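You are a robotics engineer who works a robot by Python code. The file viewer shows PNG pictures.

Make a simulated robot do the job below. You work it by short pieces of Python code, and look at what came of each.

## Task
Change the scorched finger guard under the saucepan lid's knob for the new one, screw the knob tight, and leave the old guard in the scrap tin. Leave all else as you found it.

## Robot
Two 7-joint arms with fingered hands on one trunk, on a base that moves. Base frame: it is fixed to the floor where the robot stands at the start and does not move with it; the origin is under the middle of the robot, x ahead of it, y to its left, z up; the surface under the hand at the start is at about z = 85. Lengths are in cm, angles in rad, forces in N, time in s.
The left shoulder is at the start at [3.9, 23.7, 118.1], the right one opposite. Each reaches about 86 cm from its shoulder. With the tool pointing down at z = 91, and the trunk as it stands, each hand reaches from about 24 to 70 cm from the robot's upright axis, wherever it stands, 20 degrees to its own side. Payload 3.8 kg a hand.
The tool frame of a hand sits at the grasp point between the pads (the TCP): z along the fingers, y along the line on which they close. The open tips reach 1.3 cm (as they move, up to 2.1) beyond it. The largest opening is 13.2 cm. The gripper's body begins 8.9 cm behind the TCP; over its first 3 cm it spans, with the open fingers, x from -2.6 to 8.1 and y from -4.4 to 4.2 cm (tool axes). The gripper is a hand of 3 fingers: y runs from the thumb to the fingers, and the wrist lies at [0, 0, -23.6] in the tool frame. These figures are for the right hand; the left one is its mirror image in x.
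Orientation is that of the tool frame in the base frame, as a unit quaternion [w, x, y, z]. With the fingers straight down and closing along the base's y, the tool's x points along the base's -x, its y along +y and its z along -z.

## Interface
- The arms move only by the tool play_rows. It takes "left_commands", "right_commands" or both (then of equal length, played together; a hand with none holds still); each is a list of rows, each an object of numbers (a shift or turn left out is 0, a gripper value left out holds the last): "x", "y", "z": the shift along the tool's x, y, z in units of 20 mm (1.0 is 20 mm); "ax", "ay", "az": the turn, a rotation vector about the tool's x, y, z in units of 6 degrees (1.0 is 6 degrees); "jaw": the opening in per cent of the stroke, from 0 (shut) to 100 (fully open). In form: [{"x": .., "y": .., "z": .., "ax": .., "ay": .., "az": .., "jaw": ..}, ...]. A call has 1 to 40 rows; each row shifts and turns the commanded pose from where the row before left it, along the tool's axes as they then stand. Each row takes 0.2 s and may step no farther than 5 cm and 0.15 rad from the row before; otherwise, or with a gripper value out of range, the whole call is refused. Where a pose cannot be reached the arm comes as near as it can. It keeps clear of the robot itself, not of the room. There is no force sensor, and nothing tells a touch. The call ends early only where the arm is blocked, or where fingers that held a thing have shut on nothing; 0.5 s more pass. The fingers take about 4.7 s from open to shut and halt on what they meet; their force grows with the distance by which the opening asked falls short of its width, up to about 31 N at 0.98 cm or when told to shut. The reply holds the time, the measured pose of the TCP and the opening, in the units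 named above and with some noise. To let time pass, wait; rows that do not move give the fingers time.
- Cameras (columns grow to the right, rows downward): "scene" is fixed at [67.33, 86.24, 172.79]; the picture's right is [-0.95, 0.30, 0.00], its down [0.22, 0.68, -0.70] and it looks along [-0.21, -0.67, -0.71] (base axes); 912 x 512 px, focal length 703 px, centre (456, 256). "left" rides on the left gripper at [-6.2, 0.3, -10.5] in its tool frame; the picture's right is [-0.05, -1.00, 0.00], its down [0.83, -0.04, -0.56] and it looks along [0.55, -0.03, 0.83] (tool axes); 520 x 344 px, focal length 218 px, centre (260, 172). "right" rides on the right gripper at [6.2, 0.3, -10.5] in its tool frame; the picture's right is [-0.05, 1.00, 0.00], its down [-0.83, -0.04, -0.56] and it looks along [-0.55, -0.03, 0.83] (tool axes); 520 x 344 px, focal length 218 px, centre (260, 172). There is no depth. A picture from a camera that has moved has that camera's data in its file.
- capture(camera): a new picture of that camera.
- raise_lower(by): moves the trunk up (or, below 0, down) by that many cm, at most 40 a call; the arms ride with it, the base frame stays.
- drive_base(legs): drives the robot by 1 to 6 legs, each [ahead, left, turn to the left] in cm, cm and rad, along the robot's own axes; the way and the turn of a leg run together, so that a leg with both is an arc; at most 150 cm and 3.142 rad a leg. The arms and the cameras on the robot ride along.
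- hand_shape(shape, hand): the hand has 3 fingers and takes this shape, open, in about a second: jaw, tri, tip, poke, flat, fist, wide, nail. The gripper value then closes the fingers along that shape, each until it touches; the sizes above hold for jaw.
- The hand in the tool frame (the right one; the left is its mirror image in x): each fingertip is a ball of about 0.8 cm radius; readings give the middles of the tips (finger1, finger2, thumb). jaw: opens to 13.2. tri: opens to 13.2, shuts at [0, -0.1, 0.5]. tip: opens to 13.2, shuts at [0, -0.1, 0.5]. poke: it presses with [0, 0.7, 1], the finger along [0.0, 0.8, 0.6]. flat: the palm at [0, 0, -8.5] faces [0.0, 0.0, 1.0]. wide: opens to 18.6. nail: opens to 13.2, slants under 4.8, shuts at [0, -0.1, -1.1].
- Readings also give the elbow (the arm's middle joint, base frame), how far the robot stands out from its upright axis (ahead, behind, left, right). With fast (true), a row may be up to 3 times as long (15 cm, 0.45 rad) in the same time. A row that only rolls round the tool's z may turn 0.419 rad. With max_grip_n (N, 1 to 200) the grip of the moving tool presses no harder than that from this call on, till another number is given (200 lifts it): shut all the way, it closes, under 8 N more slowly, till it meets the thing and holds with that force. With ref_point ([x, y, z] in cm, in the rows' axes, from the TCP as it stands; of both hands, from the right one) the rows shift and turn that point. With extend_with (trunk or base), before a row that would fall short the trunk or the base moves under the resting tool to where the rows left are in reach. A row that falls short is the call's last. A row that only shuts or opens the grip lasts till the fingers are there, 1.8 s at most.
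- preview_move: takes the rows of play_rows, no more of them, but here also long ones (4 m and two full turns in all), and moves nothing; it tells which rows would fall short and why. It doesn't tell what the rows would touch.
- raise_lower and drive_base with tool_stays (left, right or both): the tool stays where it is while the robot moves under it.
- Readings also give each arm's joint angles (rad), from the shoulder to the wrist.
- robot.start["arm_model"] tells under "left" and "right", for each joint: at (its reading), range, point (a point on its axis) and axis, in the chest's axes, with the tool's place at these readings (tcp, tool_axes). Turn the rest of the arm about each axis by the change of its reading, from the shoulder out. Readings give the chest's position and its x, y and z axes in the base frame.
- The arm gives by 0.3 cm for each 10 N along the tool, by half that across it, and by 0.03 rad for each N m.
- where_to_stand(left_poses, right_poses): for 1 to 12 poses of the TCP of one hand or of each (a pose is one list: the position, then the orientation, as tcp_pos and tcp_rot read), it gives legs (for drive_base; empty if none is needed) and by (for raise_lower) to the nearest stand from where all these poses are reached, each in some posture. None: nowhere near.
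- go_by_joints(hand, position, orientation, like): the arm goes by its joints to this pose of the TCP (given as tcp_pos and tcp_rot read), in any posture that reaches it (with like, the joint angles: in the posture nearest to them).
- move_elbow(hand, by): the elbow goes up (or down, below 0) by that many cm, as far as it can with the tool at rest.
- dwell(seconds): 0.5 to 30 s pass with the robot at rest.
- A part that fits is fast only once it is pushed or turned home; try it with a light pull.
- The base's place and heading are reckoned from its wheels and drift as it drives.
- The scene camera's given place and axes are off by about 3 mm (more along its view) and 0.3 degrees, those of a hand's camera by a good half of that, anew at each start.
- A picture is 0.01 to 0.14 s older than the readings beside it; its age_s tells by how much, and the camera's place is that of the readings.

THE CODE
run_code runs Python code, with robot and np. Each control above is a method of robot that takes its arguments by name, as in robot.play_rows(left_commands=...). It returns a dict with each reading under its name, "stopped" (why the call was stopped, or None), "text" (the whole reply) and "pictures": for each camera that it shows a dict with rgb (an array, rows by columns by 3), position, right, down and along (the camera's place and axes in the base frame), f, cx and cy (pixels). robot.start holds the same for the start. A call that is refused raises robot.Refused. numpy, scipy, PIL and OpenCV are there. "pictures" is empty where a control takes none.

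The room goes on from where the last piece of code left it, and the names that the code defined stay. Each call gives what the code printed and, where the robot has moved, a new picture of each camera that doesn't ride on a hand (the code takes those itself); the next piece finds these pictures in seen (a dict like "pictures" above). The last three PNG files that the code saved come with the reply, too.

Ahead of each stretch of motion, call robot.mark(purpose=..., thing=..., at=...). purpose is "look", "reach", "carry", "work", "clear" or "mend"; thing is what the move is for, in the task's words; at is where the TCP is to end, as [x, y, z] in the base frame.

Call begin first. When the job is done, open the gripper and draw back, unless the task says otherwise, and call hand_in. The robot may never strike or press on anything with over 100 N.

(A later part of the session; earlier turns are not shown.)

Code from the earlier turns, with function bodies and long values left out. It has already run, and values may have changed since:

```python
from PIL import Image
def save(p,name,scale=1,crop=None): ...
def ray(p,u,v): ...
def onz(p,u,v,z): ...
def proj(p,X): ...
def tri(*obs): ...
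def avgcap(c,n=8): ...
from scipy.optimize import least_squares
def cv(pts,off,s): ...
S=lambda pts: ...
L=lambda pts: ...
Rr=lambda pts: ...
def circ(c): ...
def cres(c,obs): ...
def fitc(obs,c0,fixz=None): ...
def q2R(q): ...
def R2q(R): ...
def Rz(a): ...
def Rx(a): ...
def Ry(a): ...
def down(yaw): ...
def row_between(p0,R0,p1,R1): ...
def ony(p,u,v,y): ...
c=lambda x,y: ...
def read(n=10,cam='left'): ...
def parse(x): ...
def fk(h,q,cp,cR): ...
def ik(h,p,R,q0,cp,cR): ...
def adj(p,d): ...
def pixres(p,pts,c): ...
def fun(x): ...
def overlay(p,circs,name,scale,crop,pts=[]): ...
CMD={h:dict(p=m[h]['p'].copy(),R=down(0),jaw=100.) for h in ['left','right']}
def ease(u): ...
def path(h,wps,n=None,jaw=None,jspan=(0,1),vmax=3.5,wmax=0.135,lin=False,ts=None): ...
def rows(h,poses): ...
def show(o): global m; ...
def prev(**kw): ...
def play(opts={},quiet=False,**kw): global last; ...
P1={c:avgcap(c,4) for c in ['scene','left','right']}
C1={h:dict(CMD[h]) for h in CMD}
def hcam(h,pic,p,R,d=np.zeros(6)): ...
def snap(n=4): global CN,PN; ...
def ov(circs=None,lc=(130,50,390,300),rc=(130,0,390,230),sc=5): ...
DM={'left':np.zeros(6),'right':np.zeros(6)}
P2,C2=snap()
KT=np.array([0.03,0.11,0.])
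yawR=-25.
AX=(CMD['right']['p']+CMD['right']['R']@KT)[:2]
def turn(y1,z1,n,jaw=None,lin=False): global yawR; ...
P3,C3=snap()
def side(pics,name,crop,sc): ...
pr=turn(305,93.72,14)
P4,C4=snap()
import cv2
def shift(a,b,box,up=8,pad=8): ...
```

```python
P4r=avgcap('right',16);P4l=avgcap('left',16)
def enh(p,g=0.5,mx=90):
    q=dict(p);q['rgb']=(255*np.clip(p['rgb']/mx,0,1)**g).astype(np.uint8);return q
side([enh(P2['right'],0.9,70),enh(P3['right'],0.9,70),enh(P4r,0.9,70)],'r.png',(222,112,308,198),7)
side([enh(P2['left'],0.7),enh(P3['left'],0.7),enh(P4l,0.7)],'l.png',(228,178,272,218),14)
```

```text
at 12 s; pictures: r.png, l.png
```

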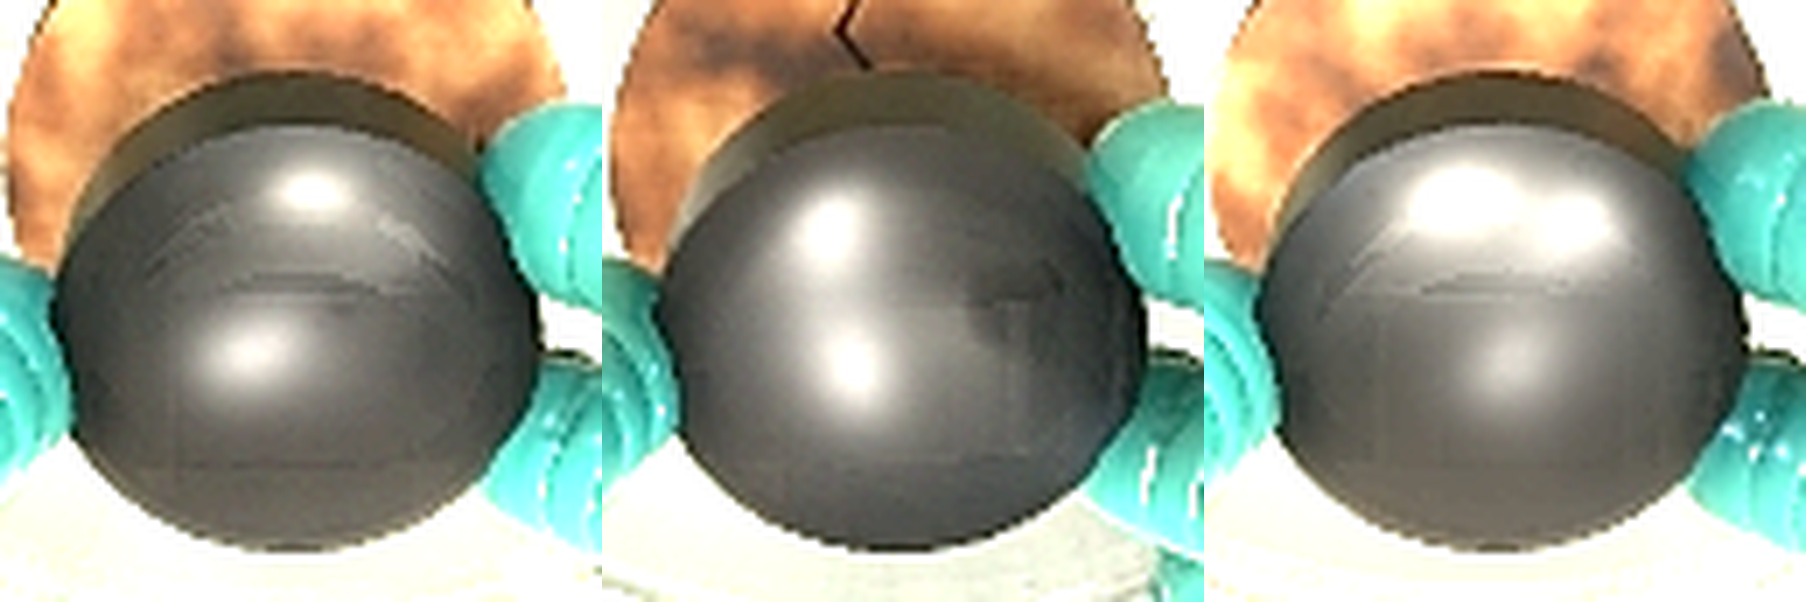

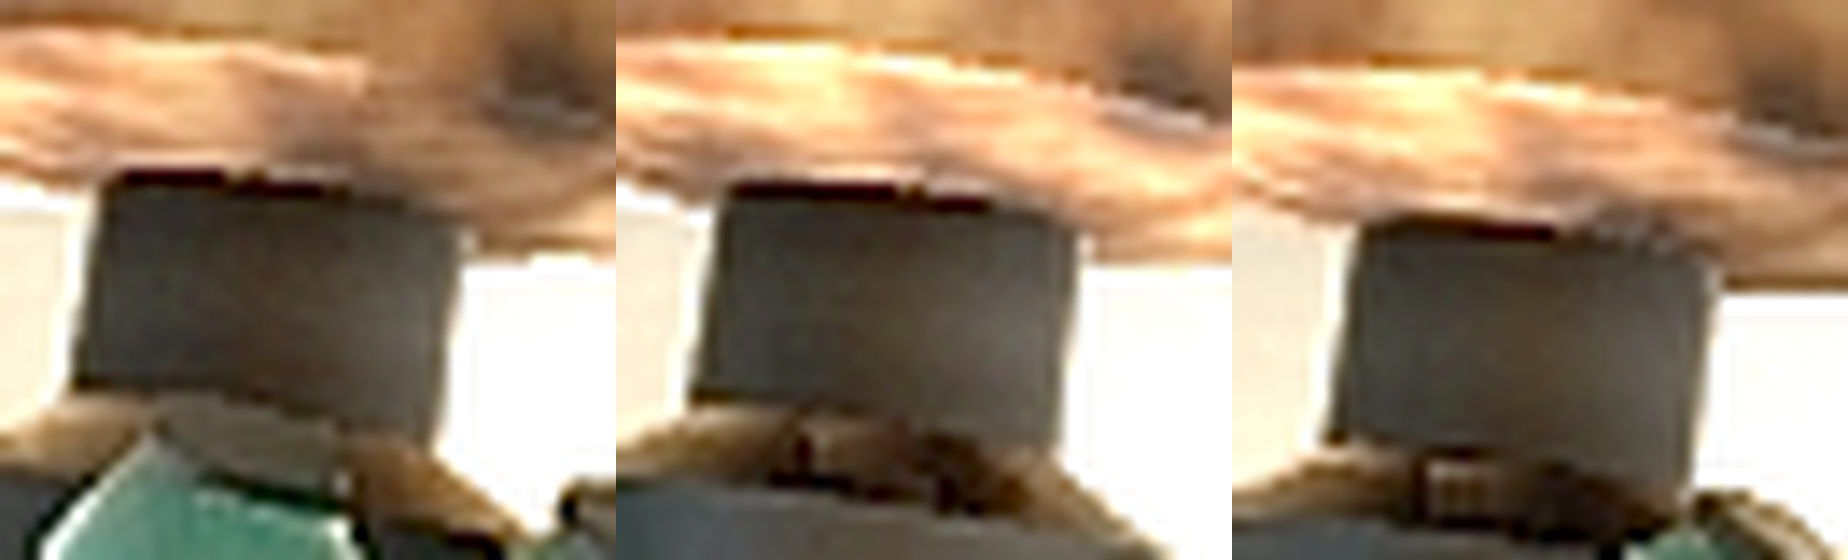

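```python
o=play(right=turn(312,94.0,3))
P5,C5=snap(8)
for nm,box in [('guard',(214,165,286,188)),('neckcone',(228,203,268,211)),('newguard',(420,160,500,205)),('near rim',(180,60,320,115))]:
    print(nm,shift(P3['left'],P4['left'],box),shift(P3['left'],P5['left'],box))
side([enh(P4l,0.7),enh(P5['left'],0.7)],'l.png',(210,160,290,230),10)
```

```text
t 13.0 stopped None base [-0.1    0.31  -0.001] chest [ -0.41   0.12 117.09]
left p [54.24 14.96 89.8 ] dp [0.09 0.17 0.35] dR [-0.15 -0.62  0.07] w 7.0 el [ 29.22  42.82 111.57] 
   q [ 1.262  0.965 -1.07   1.269 -1.056  1.208  0.414] tips [[-1.18, 4.37, 0.52], [1.18, 4.17, 0.47], [0.0, -4.4, 0.41]]
right p [53.59  8.66 93.82] dp [ 0.102 -0.056 -0.18 ] dR [-0.1   0.05 -0.16] w 3.51 el [ 34.77 -14.33 121.5 ] 
   q [ 1.915  0.195 -1.581  0.822 -1.274  1.412 -2.89 ] tips [[1.23, 2.4, 0.42], [-1.22, 2.25, 0.37], [0.0, -2.37, 0.27]]
guard (array([1.25, 2.  ]), 0.952) (array([0.125, 2.   ]), 0.935)
neckcone (array([1.5  , 2.125]), 0.984) (array([0.25, 2.5 ]), 0.987)
newguard (array([0.  , 0.25]), 0.989) (array([-1. , -0.5]), 0.993)
near rim (array([0.5  , 2.875]), 0.919) (array([-0.75 ,  1.625]), 0.939)
at 13 s; pictures: scene, l.png
```

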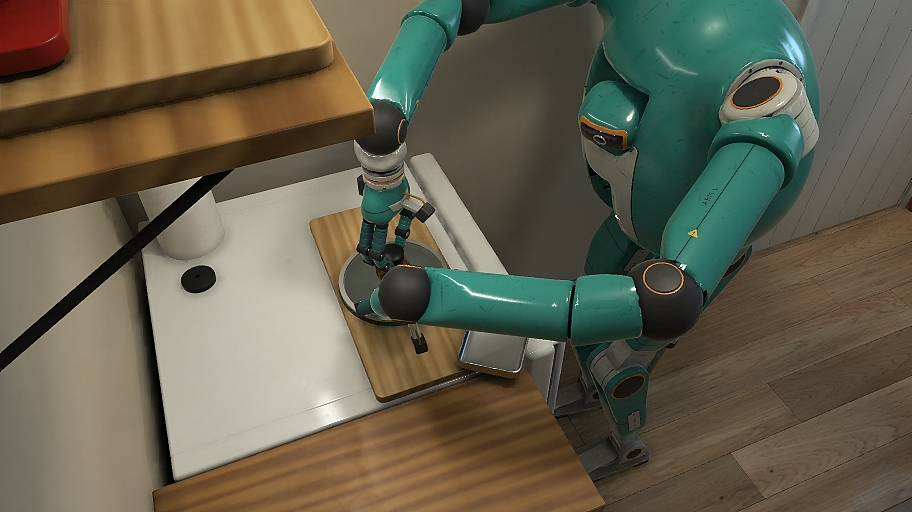

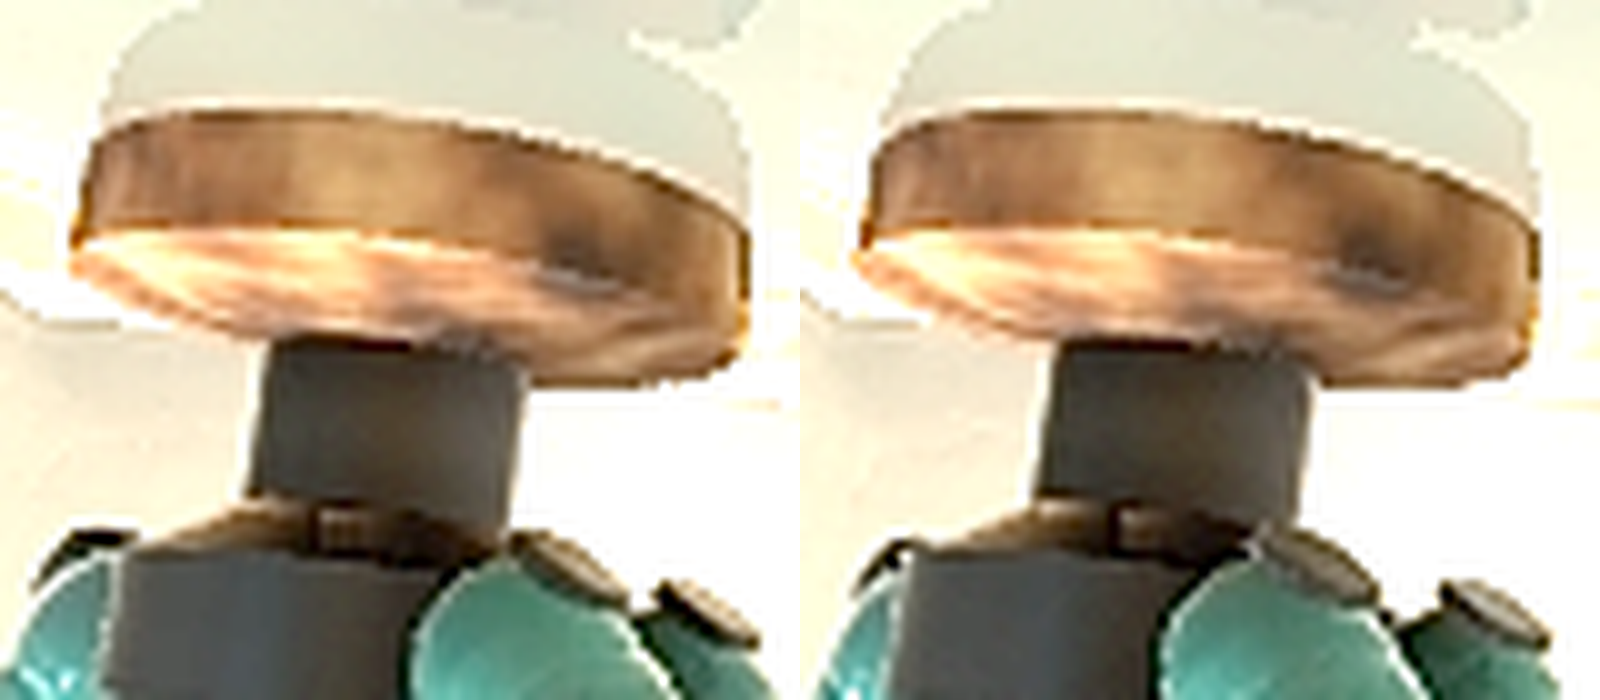

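```python
p,R=CMD['right']['p'].copy(),CMD['right']['R']
p[2]=93.7
pr=[(p,R,27),(p,R,33),(p,R,38),(p,R,38)]
z0=CMD['right']['p'][2];CMD['right']['p'][2]=93.7
AX=AX+[0.05,-0.05]
tr=turn(-28,93.7,18,jaw=38);CMD['right']['p'][2]=z0
tr[-1]=(tr[-1][0],tr[-1][1],33)
pr+=tr+[(tr[-1][0],tr[-1][1],0)]
prev(right=pr)
o=play(right=pr)
P6,C6=snap()
o=play(right=turn(130,93.92,10))
P7,C7=snap(8)
def rise(P): 
    a=shift(P3['left'],P['left'],(214,165,286,188),pad=10);b=shift(P3['left'],P['left'],(228,203,268,211),pad=10);print('guard',a,'knob',b,'gap cm',round((b[0][1]-a[0][1]+0.35)*0.08,3))
rise(P6);rise(P7)
side([enh(P6['left'],0.7),enh(P7['left'],0.7)],'l.png',(210,160,290,230),10)
```

```text
every row is in reach
right fingertips at the last pose, as now bent (base frame): [[53.8, 11.3, 93.1], [55.8, 10.1, 93.2], [52.6, 6.5, 93.3]]
t 19.6 stopped None base [-0.1    0.31  -0.001] chest [ -0.45   0.14 117.11]
left p [54.22 14.96 89.78] dp [0.07 0.17 0.33] dR [-0.23 -0.54  0.04] w 7.03 el [ 28.93  42.99 111.35] 
   q [ 1.262  0.963 -1.07   1.265 -1.056  1.21   0.414] tips [[-1.17, 4.28, 0.64], [1.18, 4.17, 0.47], [0.0, -4.4, 0.41]]
right p [53.63  8.6  93.55] dp [ 0.056 -0.051 -0.15 ] dR [-0.17 -0.19 -0.13] w 3.3 el [ 32.7  -10.66 126.43] 
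   q [ 2.149  0.113 -2.185  0.815 -0.609  1.176  2.868] tips [[1.22, 2.25, 0.42], [-1.23, 2.16, 0.54], [-0.05, -2.45, 0.28]]
t 22.0 stopped None base [-0.1    0.31  -0.001] chest [ -0.44   0.11 117.12]
left p [54.26 14.95 89.76] dp [0.11 0.16 0.31] dR [-0.15 -0.77  0.12] w 7.03 el [ 29.1   43.24 111.4 ] 
   q [ 1.26   0.967 -1.07   1.271 -1.059  1.204  0.414] tips [[-1.17, 4.28, 0.64], [1.18, 4.17, 0.47], [-0.07, -4.5, 0.46]]
right p [53.7   8.71 93.76] dp [ 0.036 -0.146 -0.16 ] dR [0.04 0.36 0.2 ] w 3.22 el [ 34.31 -13.03 123.3 ] 
   q [ 1.998  0.168 -1.801  0.785 -1.035  1.326  0.216] tips [[1.22, 2.25, 0.42], [-1.23, 2.16, 0.54], [0.06, -2.39, 0.28]]
guard (array([0.125, 0.75 ]), 0.92) knob (array([0.125, 1.25 ]), 0.989) gap cm 0.068
guard (array([1.875, 2.125]), 0.938) knob (array([1.875, 3.375]), 0.995) gap cm 0.128
at 22 s; pictures: scene, l.png
```

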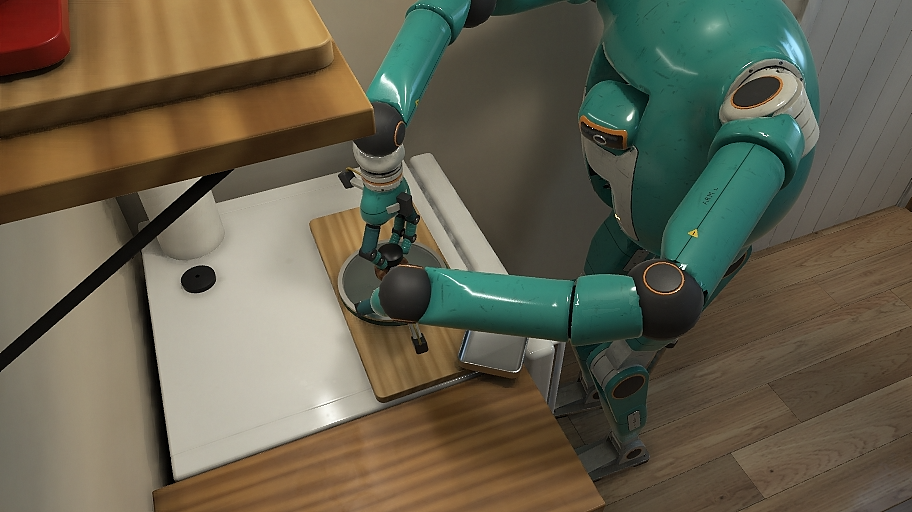

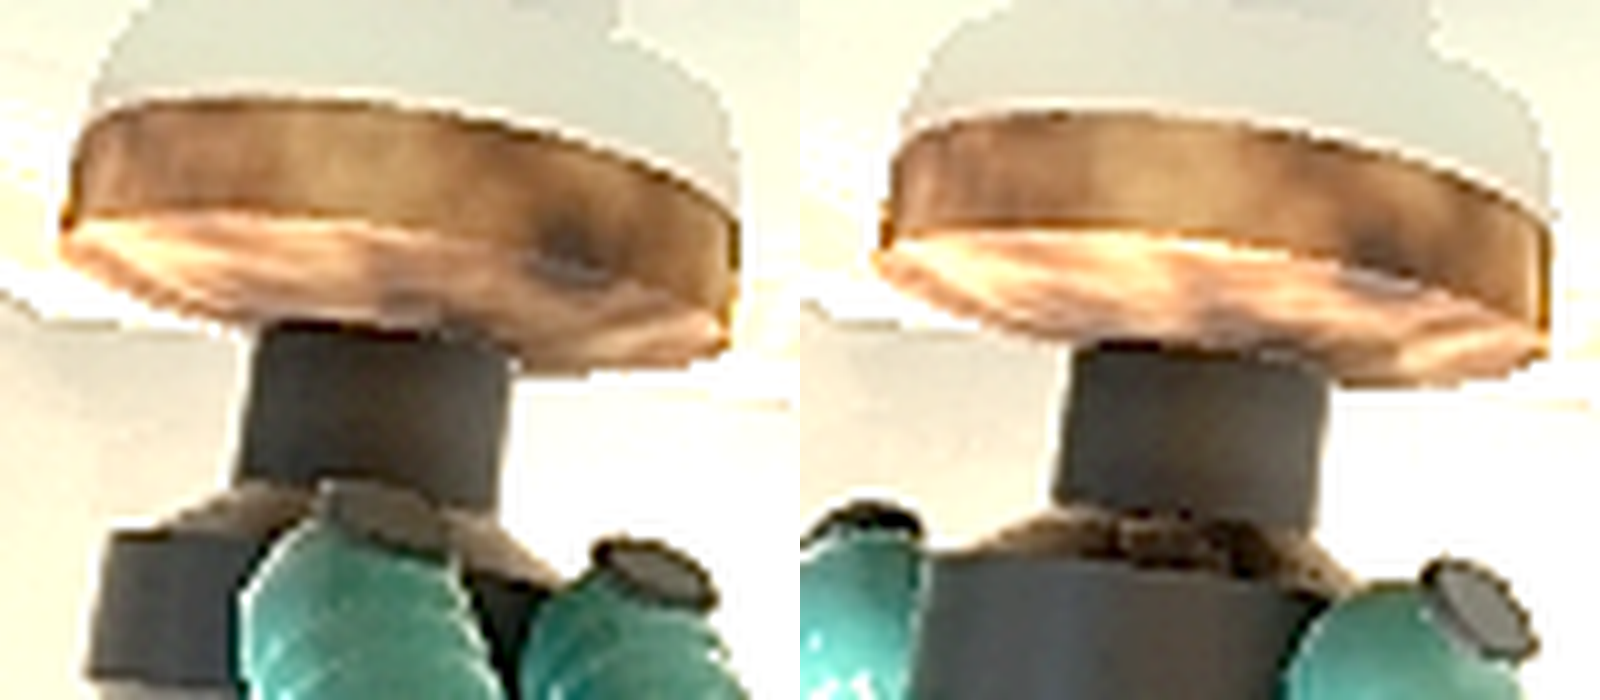

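```python
o=play(right=turn(310,94.06,11))
P8,C8=snap(8)
rise(P8)
side([enh(P7['left'],0.7),enh(P8['left'],0.7)],'l.png',(200,160,300,250),8)
side([P2['right'],P7['right'],P8['right']],'r.png',(200,80,340,220),4)
```

```text
t 24.7 stopped None base [-0.1    0.31  -0.001] chest [ -0.39   0.01 117.16]
left p [54.24 14.94 89.77] dp [0.09 0.15 0.32] dR [-0.15 -0.62  0.07] w 6.99 el [ 29.1   43.24 111.4 ] 
   q [ 1.264  0.967 -1.07   1.269 -1.056  1.21   0.414] tips [[-1.23, 4.45, 0.51], [1.18, 4.17, 0.47], [0.03, -4.41, 0.46]]
right p [53.66  8.62 93.83] dp [ 0.126 -0.049 -0.23 ] dR [-0.26 -0.01  0.2 ] w 3.22 el [ 34.96 -14.54 121.55] 
   q [ 1.918  0.195 -1.587  0.82  -1.272  1.414 -2.861] tips [[1.22, 2.25, 0.42], [-1.23, 2.16, 0.54], [0.06, -2.39, 0.28]]
guard (array([-0.25,  2.  ]), 0.94) knob (array([-0.25,  3.5 ]), 0.981) gap cm 0.148
at 25 s; pictures: scene, l.png, r.png
```

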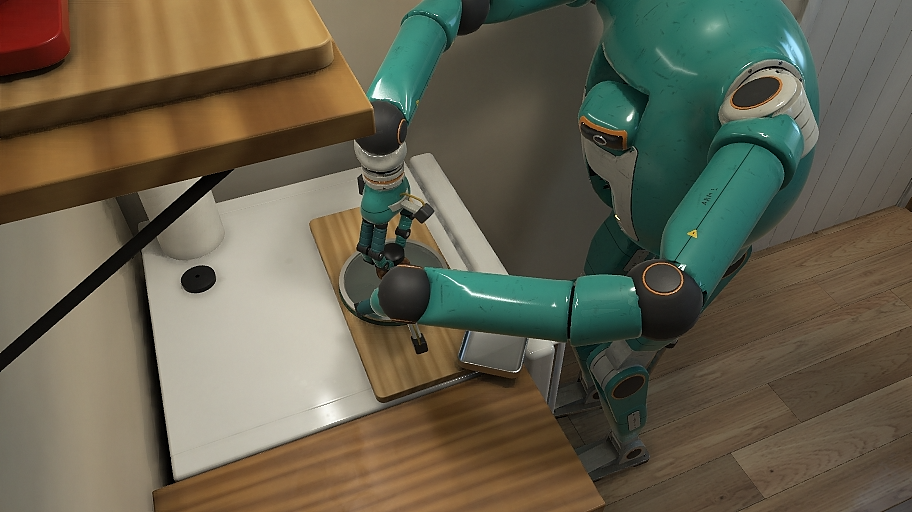

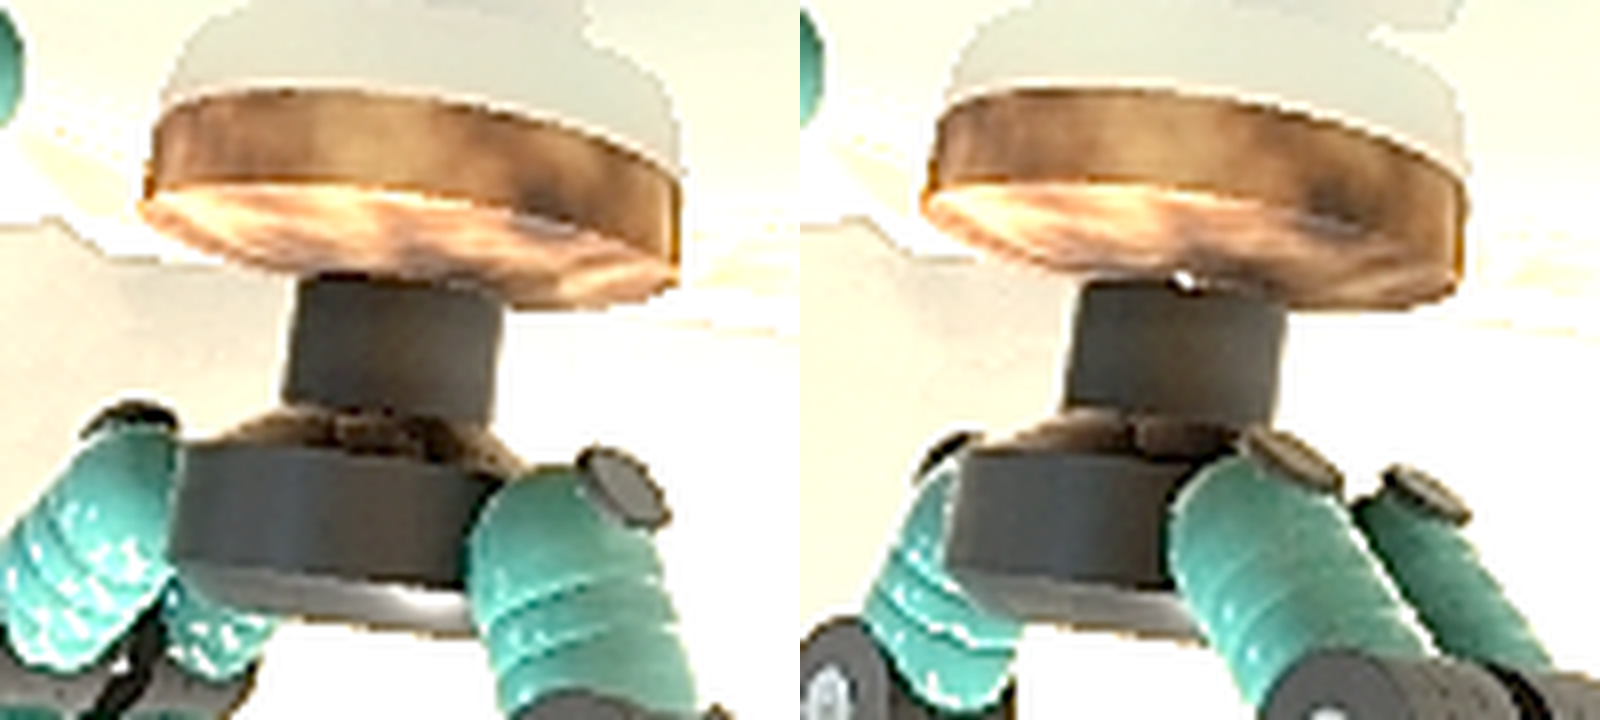

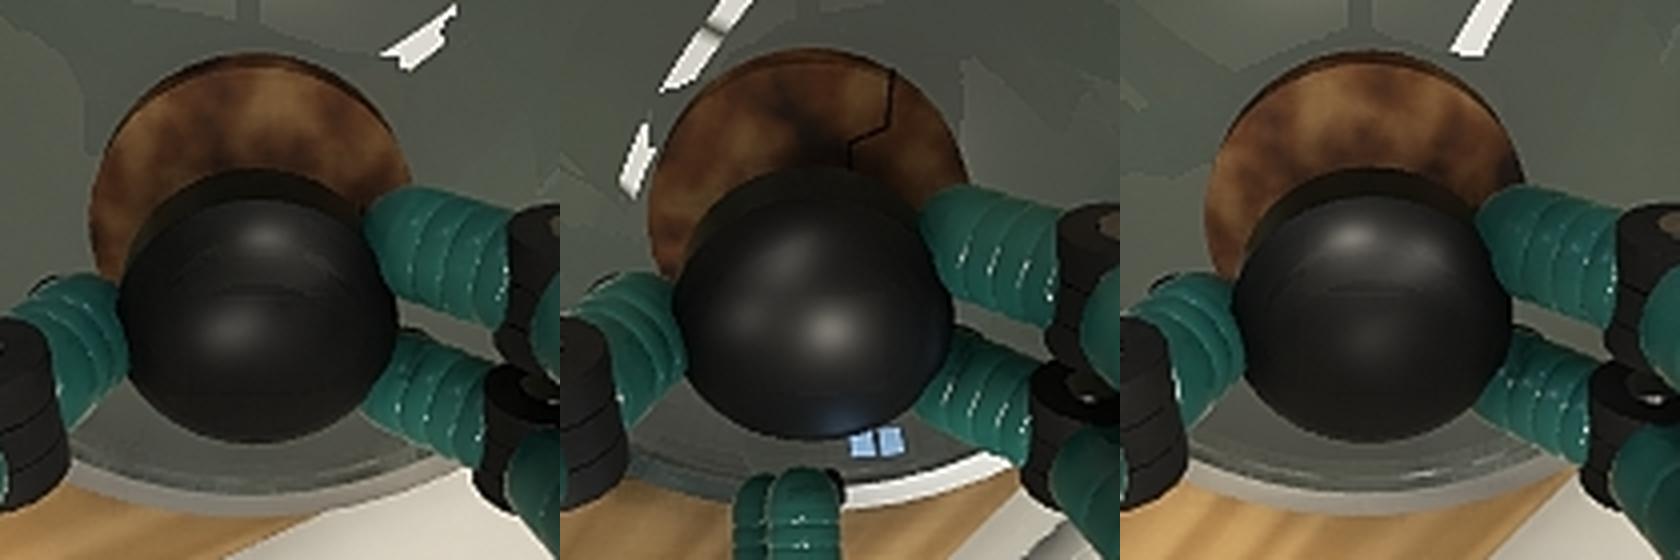

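```python
KT=np.array([0.03,0.06,0.]);AX=AX+[0.02,-0.02]
def regrip(yaw,z):
    p,R=CMD['right']['p'].copy(),CMD['right']['R']
    z0=p[2];p[2]=z
    pr=[(p,R,27),(p,R,33),(p,R,38)]
    CMD['right']['p'][2]=z
    n=int(np.ceil(abs(yaw-yawR)/19))
    tr=turn(yaw,z,n,jaw=38);CMD['right']['p'][2]=z0
    tr[-1]=(tr[-1][0],tr[-1][1],33)
    return pr+tr+[(tr[-1][0],tr[-1][1],0)]
def gap(P):
    a=shift(P3['left'],P['left'],(214,165,286,188),pad=10);b=shift(P3['left'],P['left'],(228,203,268,211),pad=10);g=(b[0][1]-a[0][1]+0.35)*0.08;print('guard',a,'knob',b,'gap',round(g,3));return g
o=play(right=regrip(-28,93.78))
P9,C9=snap();gap(P9)
o=play(right=turn(140,94.1,10))
P10,C10=snap(8);g=gap(P10);P11=P10
if g<0.28:
    o=play(right=turn(310,94.15,10))
    P11,C11=snap(8);g=gap(P11)
side([enh(P10['left'],0.7),enh(P11['left'],0.7)],'l.png',(200,160,300,250),8)
side([P9['right'],P10['right'],P11['right']],'r.png',(200,80,340,220),4)
```

```text
t 31.4 stopped None base [-0.1    0.31  -0.001] chest [ -0.46   0.1  117.35]
left p [54.21 14.94 89.75] dp [0.06 0.15 0.3 ] dR [-0.25 -0.51  0.12] w 7.0 el [ 28.84  42.71 111.09] 
   q [ 1.262  0.963 -1.07   1.267 -1.056  1.208  0.414] tips [[-1.28, 4.27, 0.5], [1.18, 4.17, 0.47], [0.03, -4.41, 0.46]]
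right p [53.73  8.78 93.7 ] dp [ 0.112  0.105 -0.08 ] dR [-0.03 -0.11 -0.02] w 3.24 el [ 32.84 -10.75 126.1 ] 
   q [ 2.136  0.113 -2.162  0.801 -0.632  1.192  2.871] tips [[1.2, 2.08, 0.48], [-1.19, 1.95, 0.5], [0.01, -2.66, 0.28]]
guard (array([-0.625,  1.   ]), 0.914) knob (array([-0.75,  2.75]), 0.988) gap 0.168
t 34.0 stopped None base [-0.1    0.31  -0.001] chest [ -0.55  -0.03 117.06]
left p [54.23 14.85 89.8 ] dp [0.08 0.06 0.35] dR [-0.06 -0.79  0.3 ] w 7.01 el [ 28.76  43.03 111.45] 
   q [ 1.26   0.967 -1.07   1.271 -1.059  1.201  0.415] tips [[-1.28, 4.27, 0.5], [1.18, 4.17, 0.47], [0.0, -4.47, 0.37]]
right p [53.74  8.67 94.07] dp [ 0.105 -0.138 -0.03 ] dR [-0.32  0.12  0.38] w 3.19 el [ 34.28 -13.2  123.48] 
   q [ 2.009  0.169 -1.81   0.789 -1.028  1.332  0.044] tips [[1.13, 2.2, 0.47], [-1.19, 1.95, 0.5], [0.01, -2.66, 0.28]]
guard (array([4.375, 3.375]), 0.897) knob (array([4.125, 5.375]), 0.992) gap 0.188
t 36.5 stopped None base [-0.1    0.31  -0.001] chest [ -0.38  -0.03 117.08]
left p [54.26 14.84 89.84] dp [0.11 0.05 0.39] dR [-0.25 -0.81  0.23] w 6.95 el [ 29.24  43.11 111.38] 
   q [ 1.264  0.969 -1.068  1.274 -1.059  1.204  0.417] tips [[-1.19, 4.34, 0.49], [1.18, 4.17, 0.47], [0.0, -4.43, 0.39]]
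right p [53.89  8.71 94.13] dp [ 0.297  0.029 -0.02 ] dR [0.26 0.01 0.1 ] w 3.18 el [ 34.75 -13.99 121.54] 
   q [ 1.923  0.197 -1.587  0.81  -1.264  1.412 -2.871] tips [[1.13, 2.2, 0.47], [-1.19, 1.95, 0.5], [0.01, -2.66, 0.28]]
guard (array([0.5  , 1.375]), 0.931) knob (array([0.375, 4.25 ]), 0.993) gap 0.258
at 36 s; pictures: scene, l.png, r.png
```

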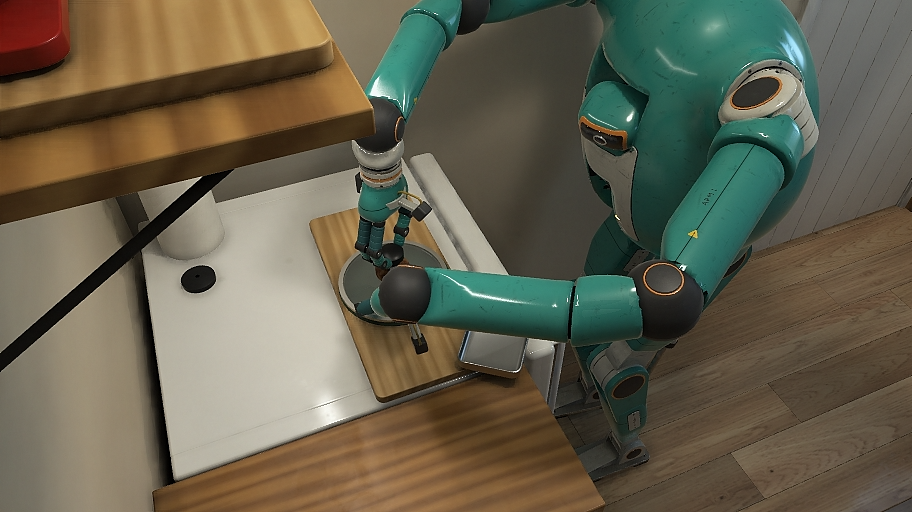

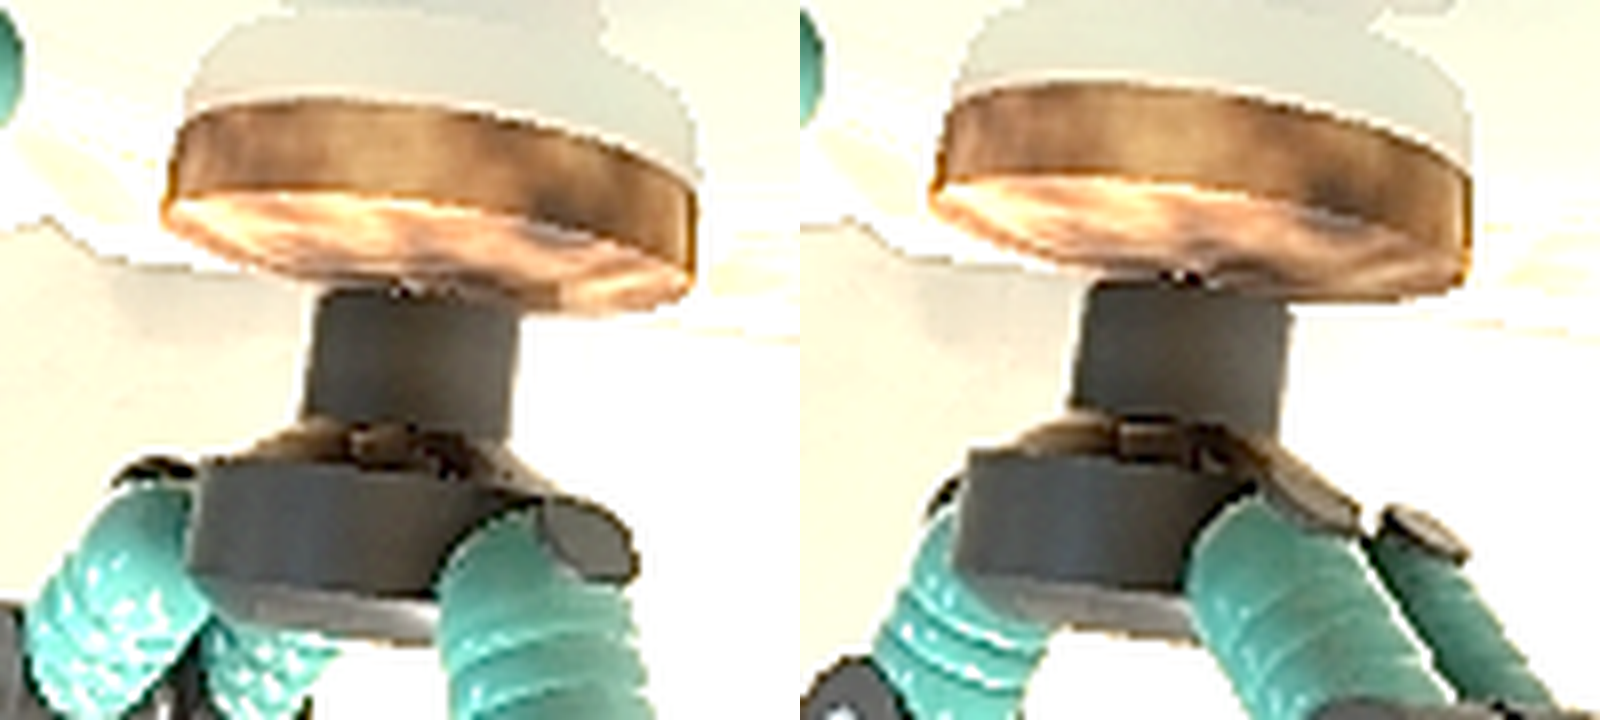

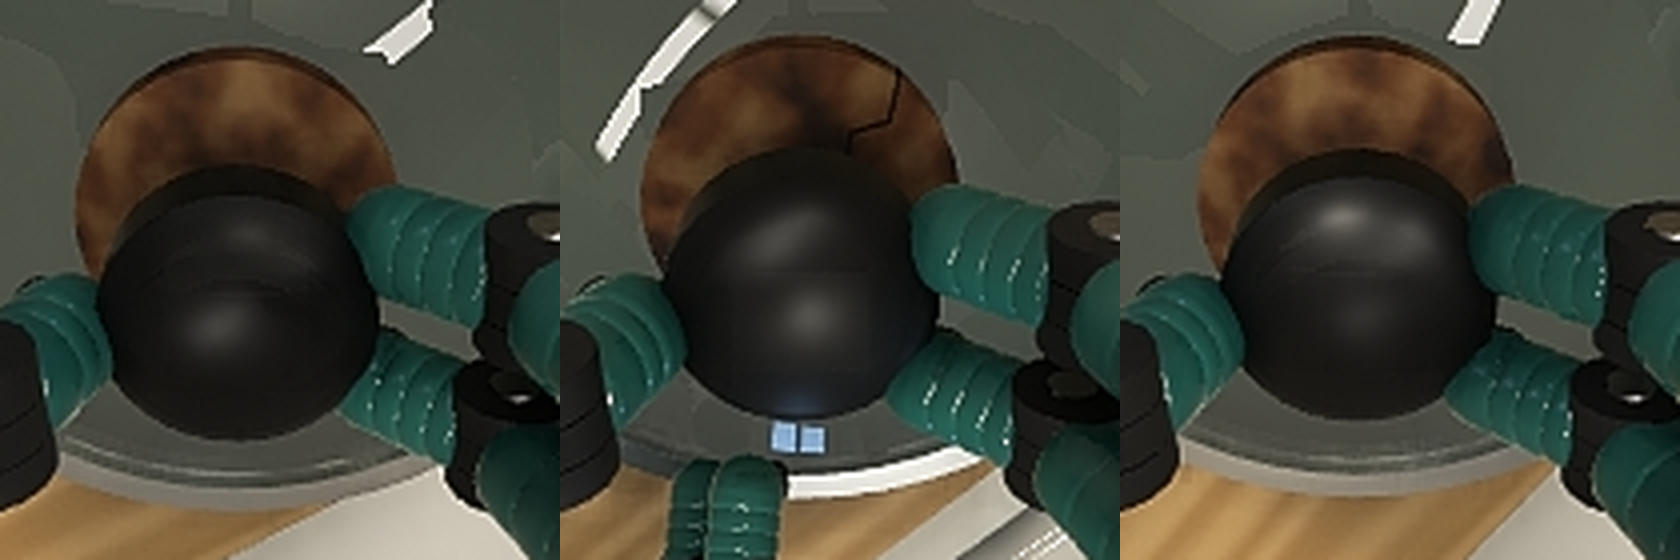

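```python
o=play(right=turn(313,94.42,2))
P12,C12=snap(8);g=gap(P12)
side([enh(P11['left'],0.7),enh(P12['left'],0.7)],'l.png',(200,160,300,250),8)
side([P9['right'],P11['right'],P12['right']],'r.png',(200,80,340,220),4)
```

```text
t 37.4 stopped None base [-0.1    0.31  -0.001] chest [ -0.39  -0.01 117.08]
left p [54.18 14.86 89.73] dp [0.03 0.07 0.28] dR [-0.25 -0.81  0.23] w 6.88 el [ 29.24  43.11 111.38] 
   q [ 1.264  0.97  -1.068  1.276 -1.058  1.204  0.417] tips [[-1.23, 4.3, 0.51], [1.18, 4.17, 0.47], [-0.14, -4.3, 0.51]]
right p [53.86  8.58 94.2 ] dp [ 0.264 -0.1   -0.22 ] dR [-0.09 -0.21 -0.03] w 3.17 el [ 34.87 -14.32 121.43] 
   q [ 1.925  0.199 -1.585  0.82  -1.267  1.415 -2.913] tips [[1.13, 2.2, 0.47], [-1.19, 1.95, 0.5], [0.01, -2.66, 0.28]]
guard (array([-1.125,  0.625]), 0.937) knob (array([-1.25 ,  3.375]), 0.994) gap 0.248
at 37 s; pictures: scene, l.png, r.png
```

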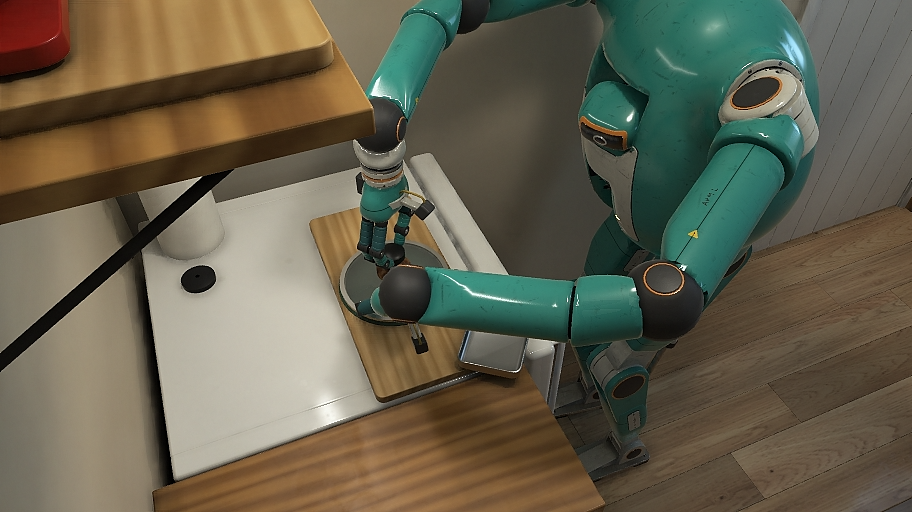

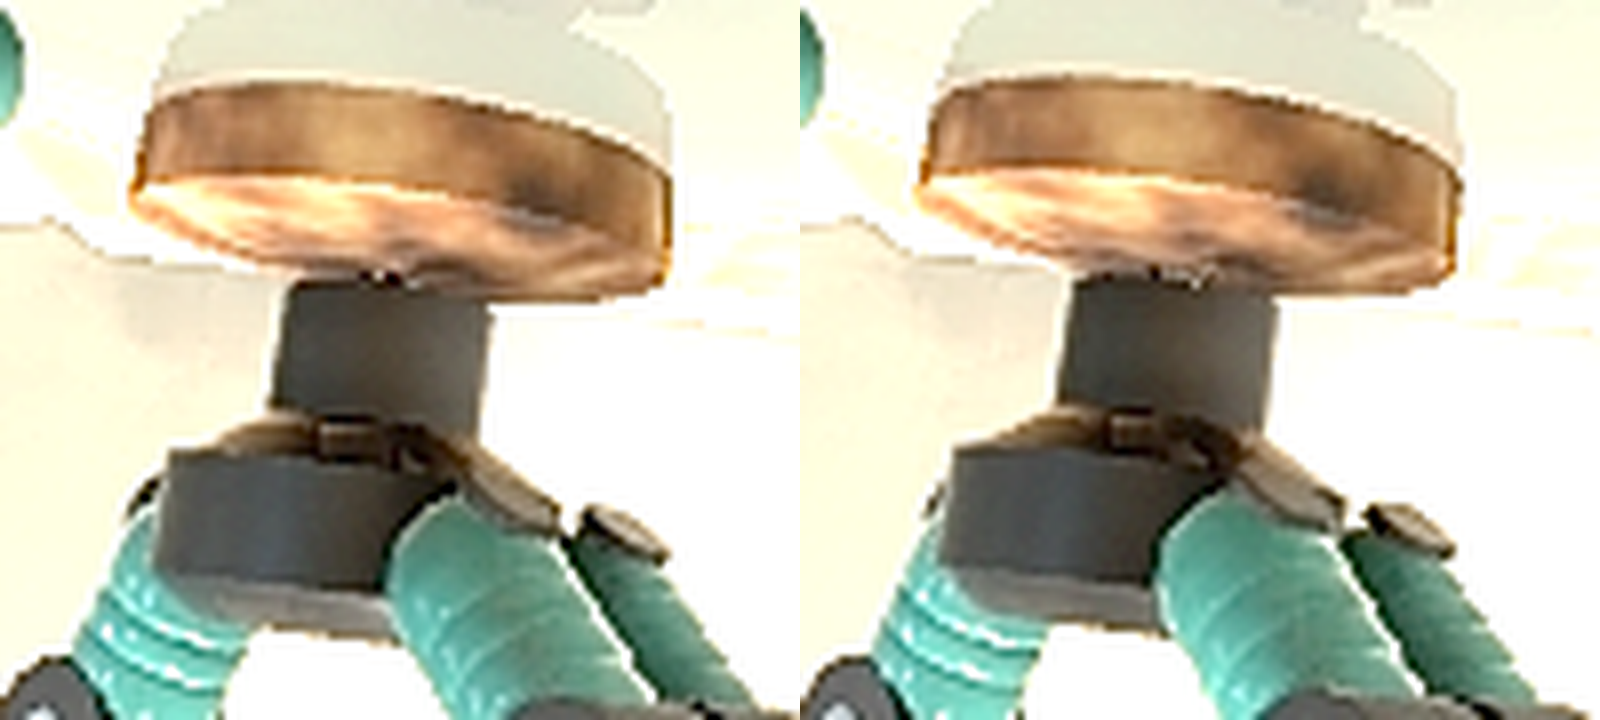

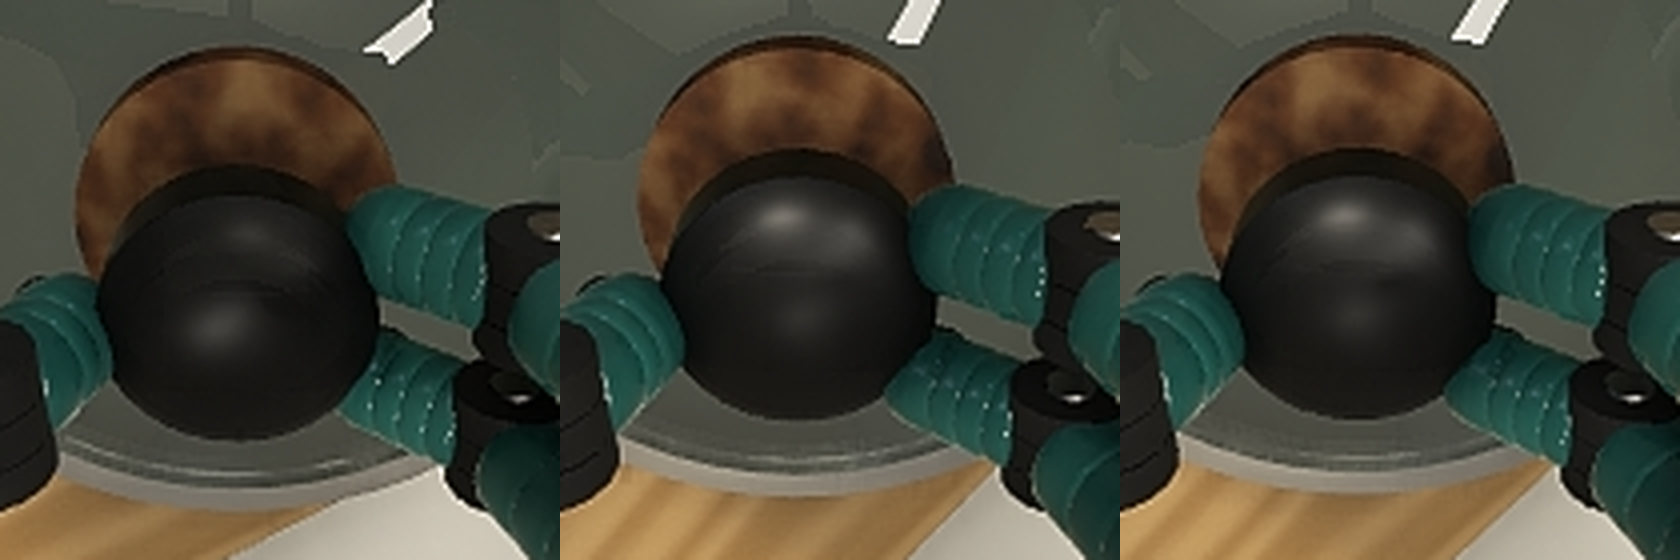

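```python
from scipy.ndimage import map_coordinates, gaussian_filter
def edges(p,c,a0=0,a1=360,n=90,w=4,sign=0,minmag=8):
    """snap points of a horizontal circle c to the strongest image edge along the normal; sign>0: brighter outward"""
    img=p['rgb'].astype(float);a=np.radians(np.linspace(a0,a1,n,endpoint=False))
    f=lambda a,r:proj(p,np.stack([c[0]+r*np.cos(a),c[1]+r*np.sin(a),c[2]+0*a],1))
    uv=f(a,c[3]);t=f(a+1e-3,c[3])-uv;nn=np.stack([t[:,1],-t[:,0]],1);nn/=np.linalg.norm(nn,axis=1)[:,None]
    nn*=np.sign(((f(a,c[3]+0.01)-uv)*nn).sum(1))[:,None]
    ss=np.arange(-w,w+.01,0.1);out=[]
    for q,nv in zip(uv,nn):
        if not(w+1<q[0]<img.shape[1]-w-1 and w+1<q[1]<img.shape[0]-w-1): continue
        def samp(s): P=q+np.outer(s,nv)-0.5; return np.stack([map_coordinates(img[...,k],[P[:,1],P[:,0]],order=1) for k in range(3)],1)
        d=samp(ss+0.6)-samp(ss-0.6)
        g=np.linalg.norm(d,axis=1)/1.73 if sign==0 else sign*d.mean(1)
        g=gaussian_filter(g,3);i=np.argmax(g)
        if g[i]>minmag and 2<i<len(ss)-3: out.append(q+ss[i]*nv)
    return np.array(out)
def pres(p,pts,c):
    if len(pts)==0: return np.zeros(0)
    uv=proj(p,circ(c));d=uv[None,:-1]-pts[:,None];i=np.argmin((d**2).sum(2),1)
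    t=uv[(i+1)%1440]-uv[(i-1)%1440];t/=np.linalg.norm(t,axis=1)[:,None];d=d[np.arange(len(pts)),i]
    return d[:,0]*t[:,1]-d[:,1]*t[:,0]
DM['right']=np.array([0.15,-0.05,0,0,0,0])
def lidfit(pic,p,R,c0,h='right',free=False):
    """lid rim (outer top edge) + knob outline; returns rim centre and knob centre"""
    q=hcam(h,pic,p,R,DM[h]);cam=q['position'];az=np.degrees(np.arctan2(cam[1]-c0[1],cam[0]-c0[0]))
    c=np.array([c0[0],c0[1],87.93])
    for w in (6,3,2):
        e=edges(q,[*c,8.99],az+50,az+310,160,w,0,12)
        r=least_squares(lambda x:pres(q,e,[*x,8.99]),c,loss='cauchy',f_scale=0.4);c=r.x
    k=np.array([c[0],c[1]]);zk=c[2]+5.68+c0[2]
    for w in (6,2):
        e1=edges(q,[*k,zk,1.965],az+135,az+225,30,w,1,10);e2=edges(q,[*k,zk-1.05,1.965],az-50,az+50,30,w,1,6)
        r2=least_squares(lambda x:np.r_[pres(q,e1,[*x,zk,1.965]),pres(q,e2,[*x,zk-1.05,1.965])],k,loss='cauchy',f_scale=0.4);k=r2.x
    print('rim',c,np.median(np.abs(r.fun)).round(2),'knob',k,np.median(np.abs(r2.fun)).round(2),'| tool frame: rim',R.T@(c-p),'knob',R.T@(np.r_[k,zk-0.52]-p))
    return c,k
for P,C,g in [(P1,C1,0),(P2,C2,0),(P3,C3,.025),(P4,C4,.07),(P6,C6,.07),(P7,C7,.11),(P8,C8,.15),(P9,C9,.15),(P10,C10,.19),(P12,C12,.24)]:
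    lidfit(P['right'],C['right']['p'],C['right']['R'],[*C['right']['p'][:2],g])
KT=np.array([0,0.06,0.]);AX=np.array([53.55,8.62])
pr=regrip(-28,93.55)[:-1];pr[-1]=(pr[-1][0],pr[-1][1],36)
# open first at the present height, then sink while winding back
pr[0]=(pr[0][0]+[0,0,0.6],pr[0][1],27);pr[1]=(pr[1][0]+[0,0,0.6],pr[1][1],33);pr[2]=(pr[2][0]+[0,0,0.5],pr[2][1],38)
pr.insert(3,(pr[2][0]-[0,0,0.5],pr[2][1],38))
o=play(right=pr)
P13,C13=snap();gap(P13)
c13,k13=lidfit(P13['right'],C13['right']['p'],C13['right']['R'],[*AX,.24])
side([enh(P12['left'],0.7),enh(P13['left'],0.7)],'l.png',(200,160,300,250),8)
save(P13['right'],'r.png',2)
```

```text
rim [53.544  8.789 87.872] 0.11 knob [53.559  8.747] 0.48 | tool frame: rim [0.026 0.042 9.628] knob [-0.005  0.011  4.468]
rim [53.612  8.902 87.94 ] 0.11 knob [53.616  8.862] 0.96 | tool frame: rim [0.011 0.217 5.66 ] knob [-0.009  0.183  0.5  ]
rim [53.406  8.832 87.961] 0.18 knob [53.467  8.941] 0.11 | tool frame: rim [0.01  0.253 5.679] knob [-0.099  0.192  0.494]
rim [53.63   8.822 87.97 ] 0.18 knob [53.649  8.832] 0.89 | tool frame: rim [-0.008  0.181  5.75 ] knob [-0.012  0.203  0.52 ]
rim [53.571  8.793 87.941] 0.12 knob [53.687  8.683] 0.31 | tool frame: rim [0.069 0.124 5.759] knob [-0.085  0.081  0.529]
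rim [53.571  8.678 88.124] 0.19 knob [53.537  8.842] 0.26 | tool frame: rim [0.077 0.186 5.796] knob [-0.071  0.106  0.526]
rim [53.224  8.919 87.881] 0.42 knob [52.937  8.82 ] 0.46 | tool frame: rim [ 0.391 -0.077  6.179] knob [ 0.5   -0.36   0.869]
rim [53.525  8.67  87.955] 0.12 knob [53.528  8.624] 1.03 | tool frame: rim [ 0.079 -0.048  5.825] knob [ 0.055 -0.087  0.515]
rim [53.78   8.763 87.841] 0.2 knob [53.7    8.823] 0.21 | tool frame: rim [ 0.14  -0.059  6.259] knob [ 0.04  -0.054  0.909]
rim [53.441  8.789 88.065] 0.12 knob [53.46   8.752] 0.26 | tool frame: rim [ 0.186 -0.038  6.355] knob [ 0.146 -0.05   0.955]
t 42.9 stopped None base [-0.1    0.31  -0.001] chest [ -0.42  -0.01 117.08]
left p [54.19 14.94 89.67] dp [0.04 0.15 0.22] dR [-0.07 -0.33  0.13] w 6.97 el [ 29.07  43.   111.69] 
   q [ 1.265  0.965 -1.07   1.267 -1.056  1.211  0.415] tips [[-1.23, 4.3, 0.51], [1.18, 4.17, 0.47], [0.02, -4.47, 0.39]]
right p [53.57  8.68 93.66] dp [0.048 0.113 0.11 ] dR [-0.17 -0.19 -0.24] w 4.74 el [ 33.1  -11.24 126.29] 
   q [ 2.14   0.126 -2.143  0.824 -0.66   1.187  2.894] tips [[1.2, 3.11, 0.51], [-1.2, 3.11, 0.51], [-0.08, -3.26, 0.38]]
guard (array([-0.375,  1.25 ]), 0.918) knob (array([ 0.125, -1.   ]), 0.955) gap -0.152
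rim [53.505  8.745 87.798] 0.12 knob [53.634  8.627] 0.26 | tool frame: rim [0.099 0.149 5.752] knob [-0.071  0.105  0.352]
at 43 s; pictures: scene, l.png, r.png
```

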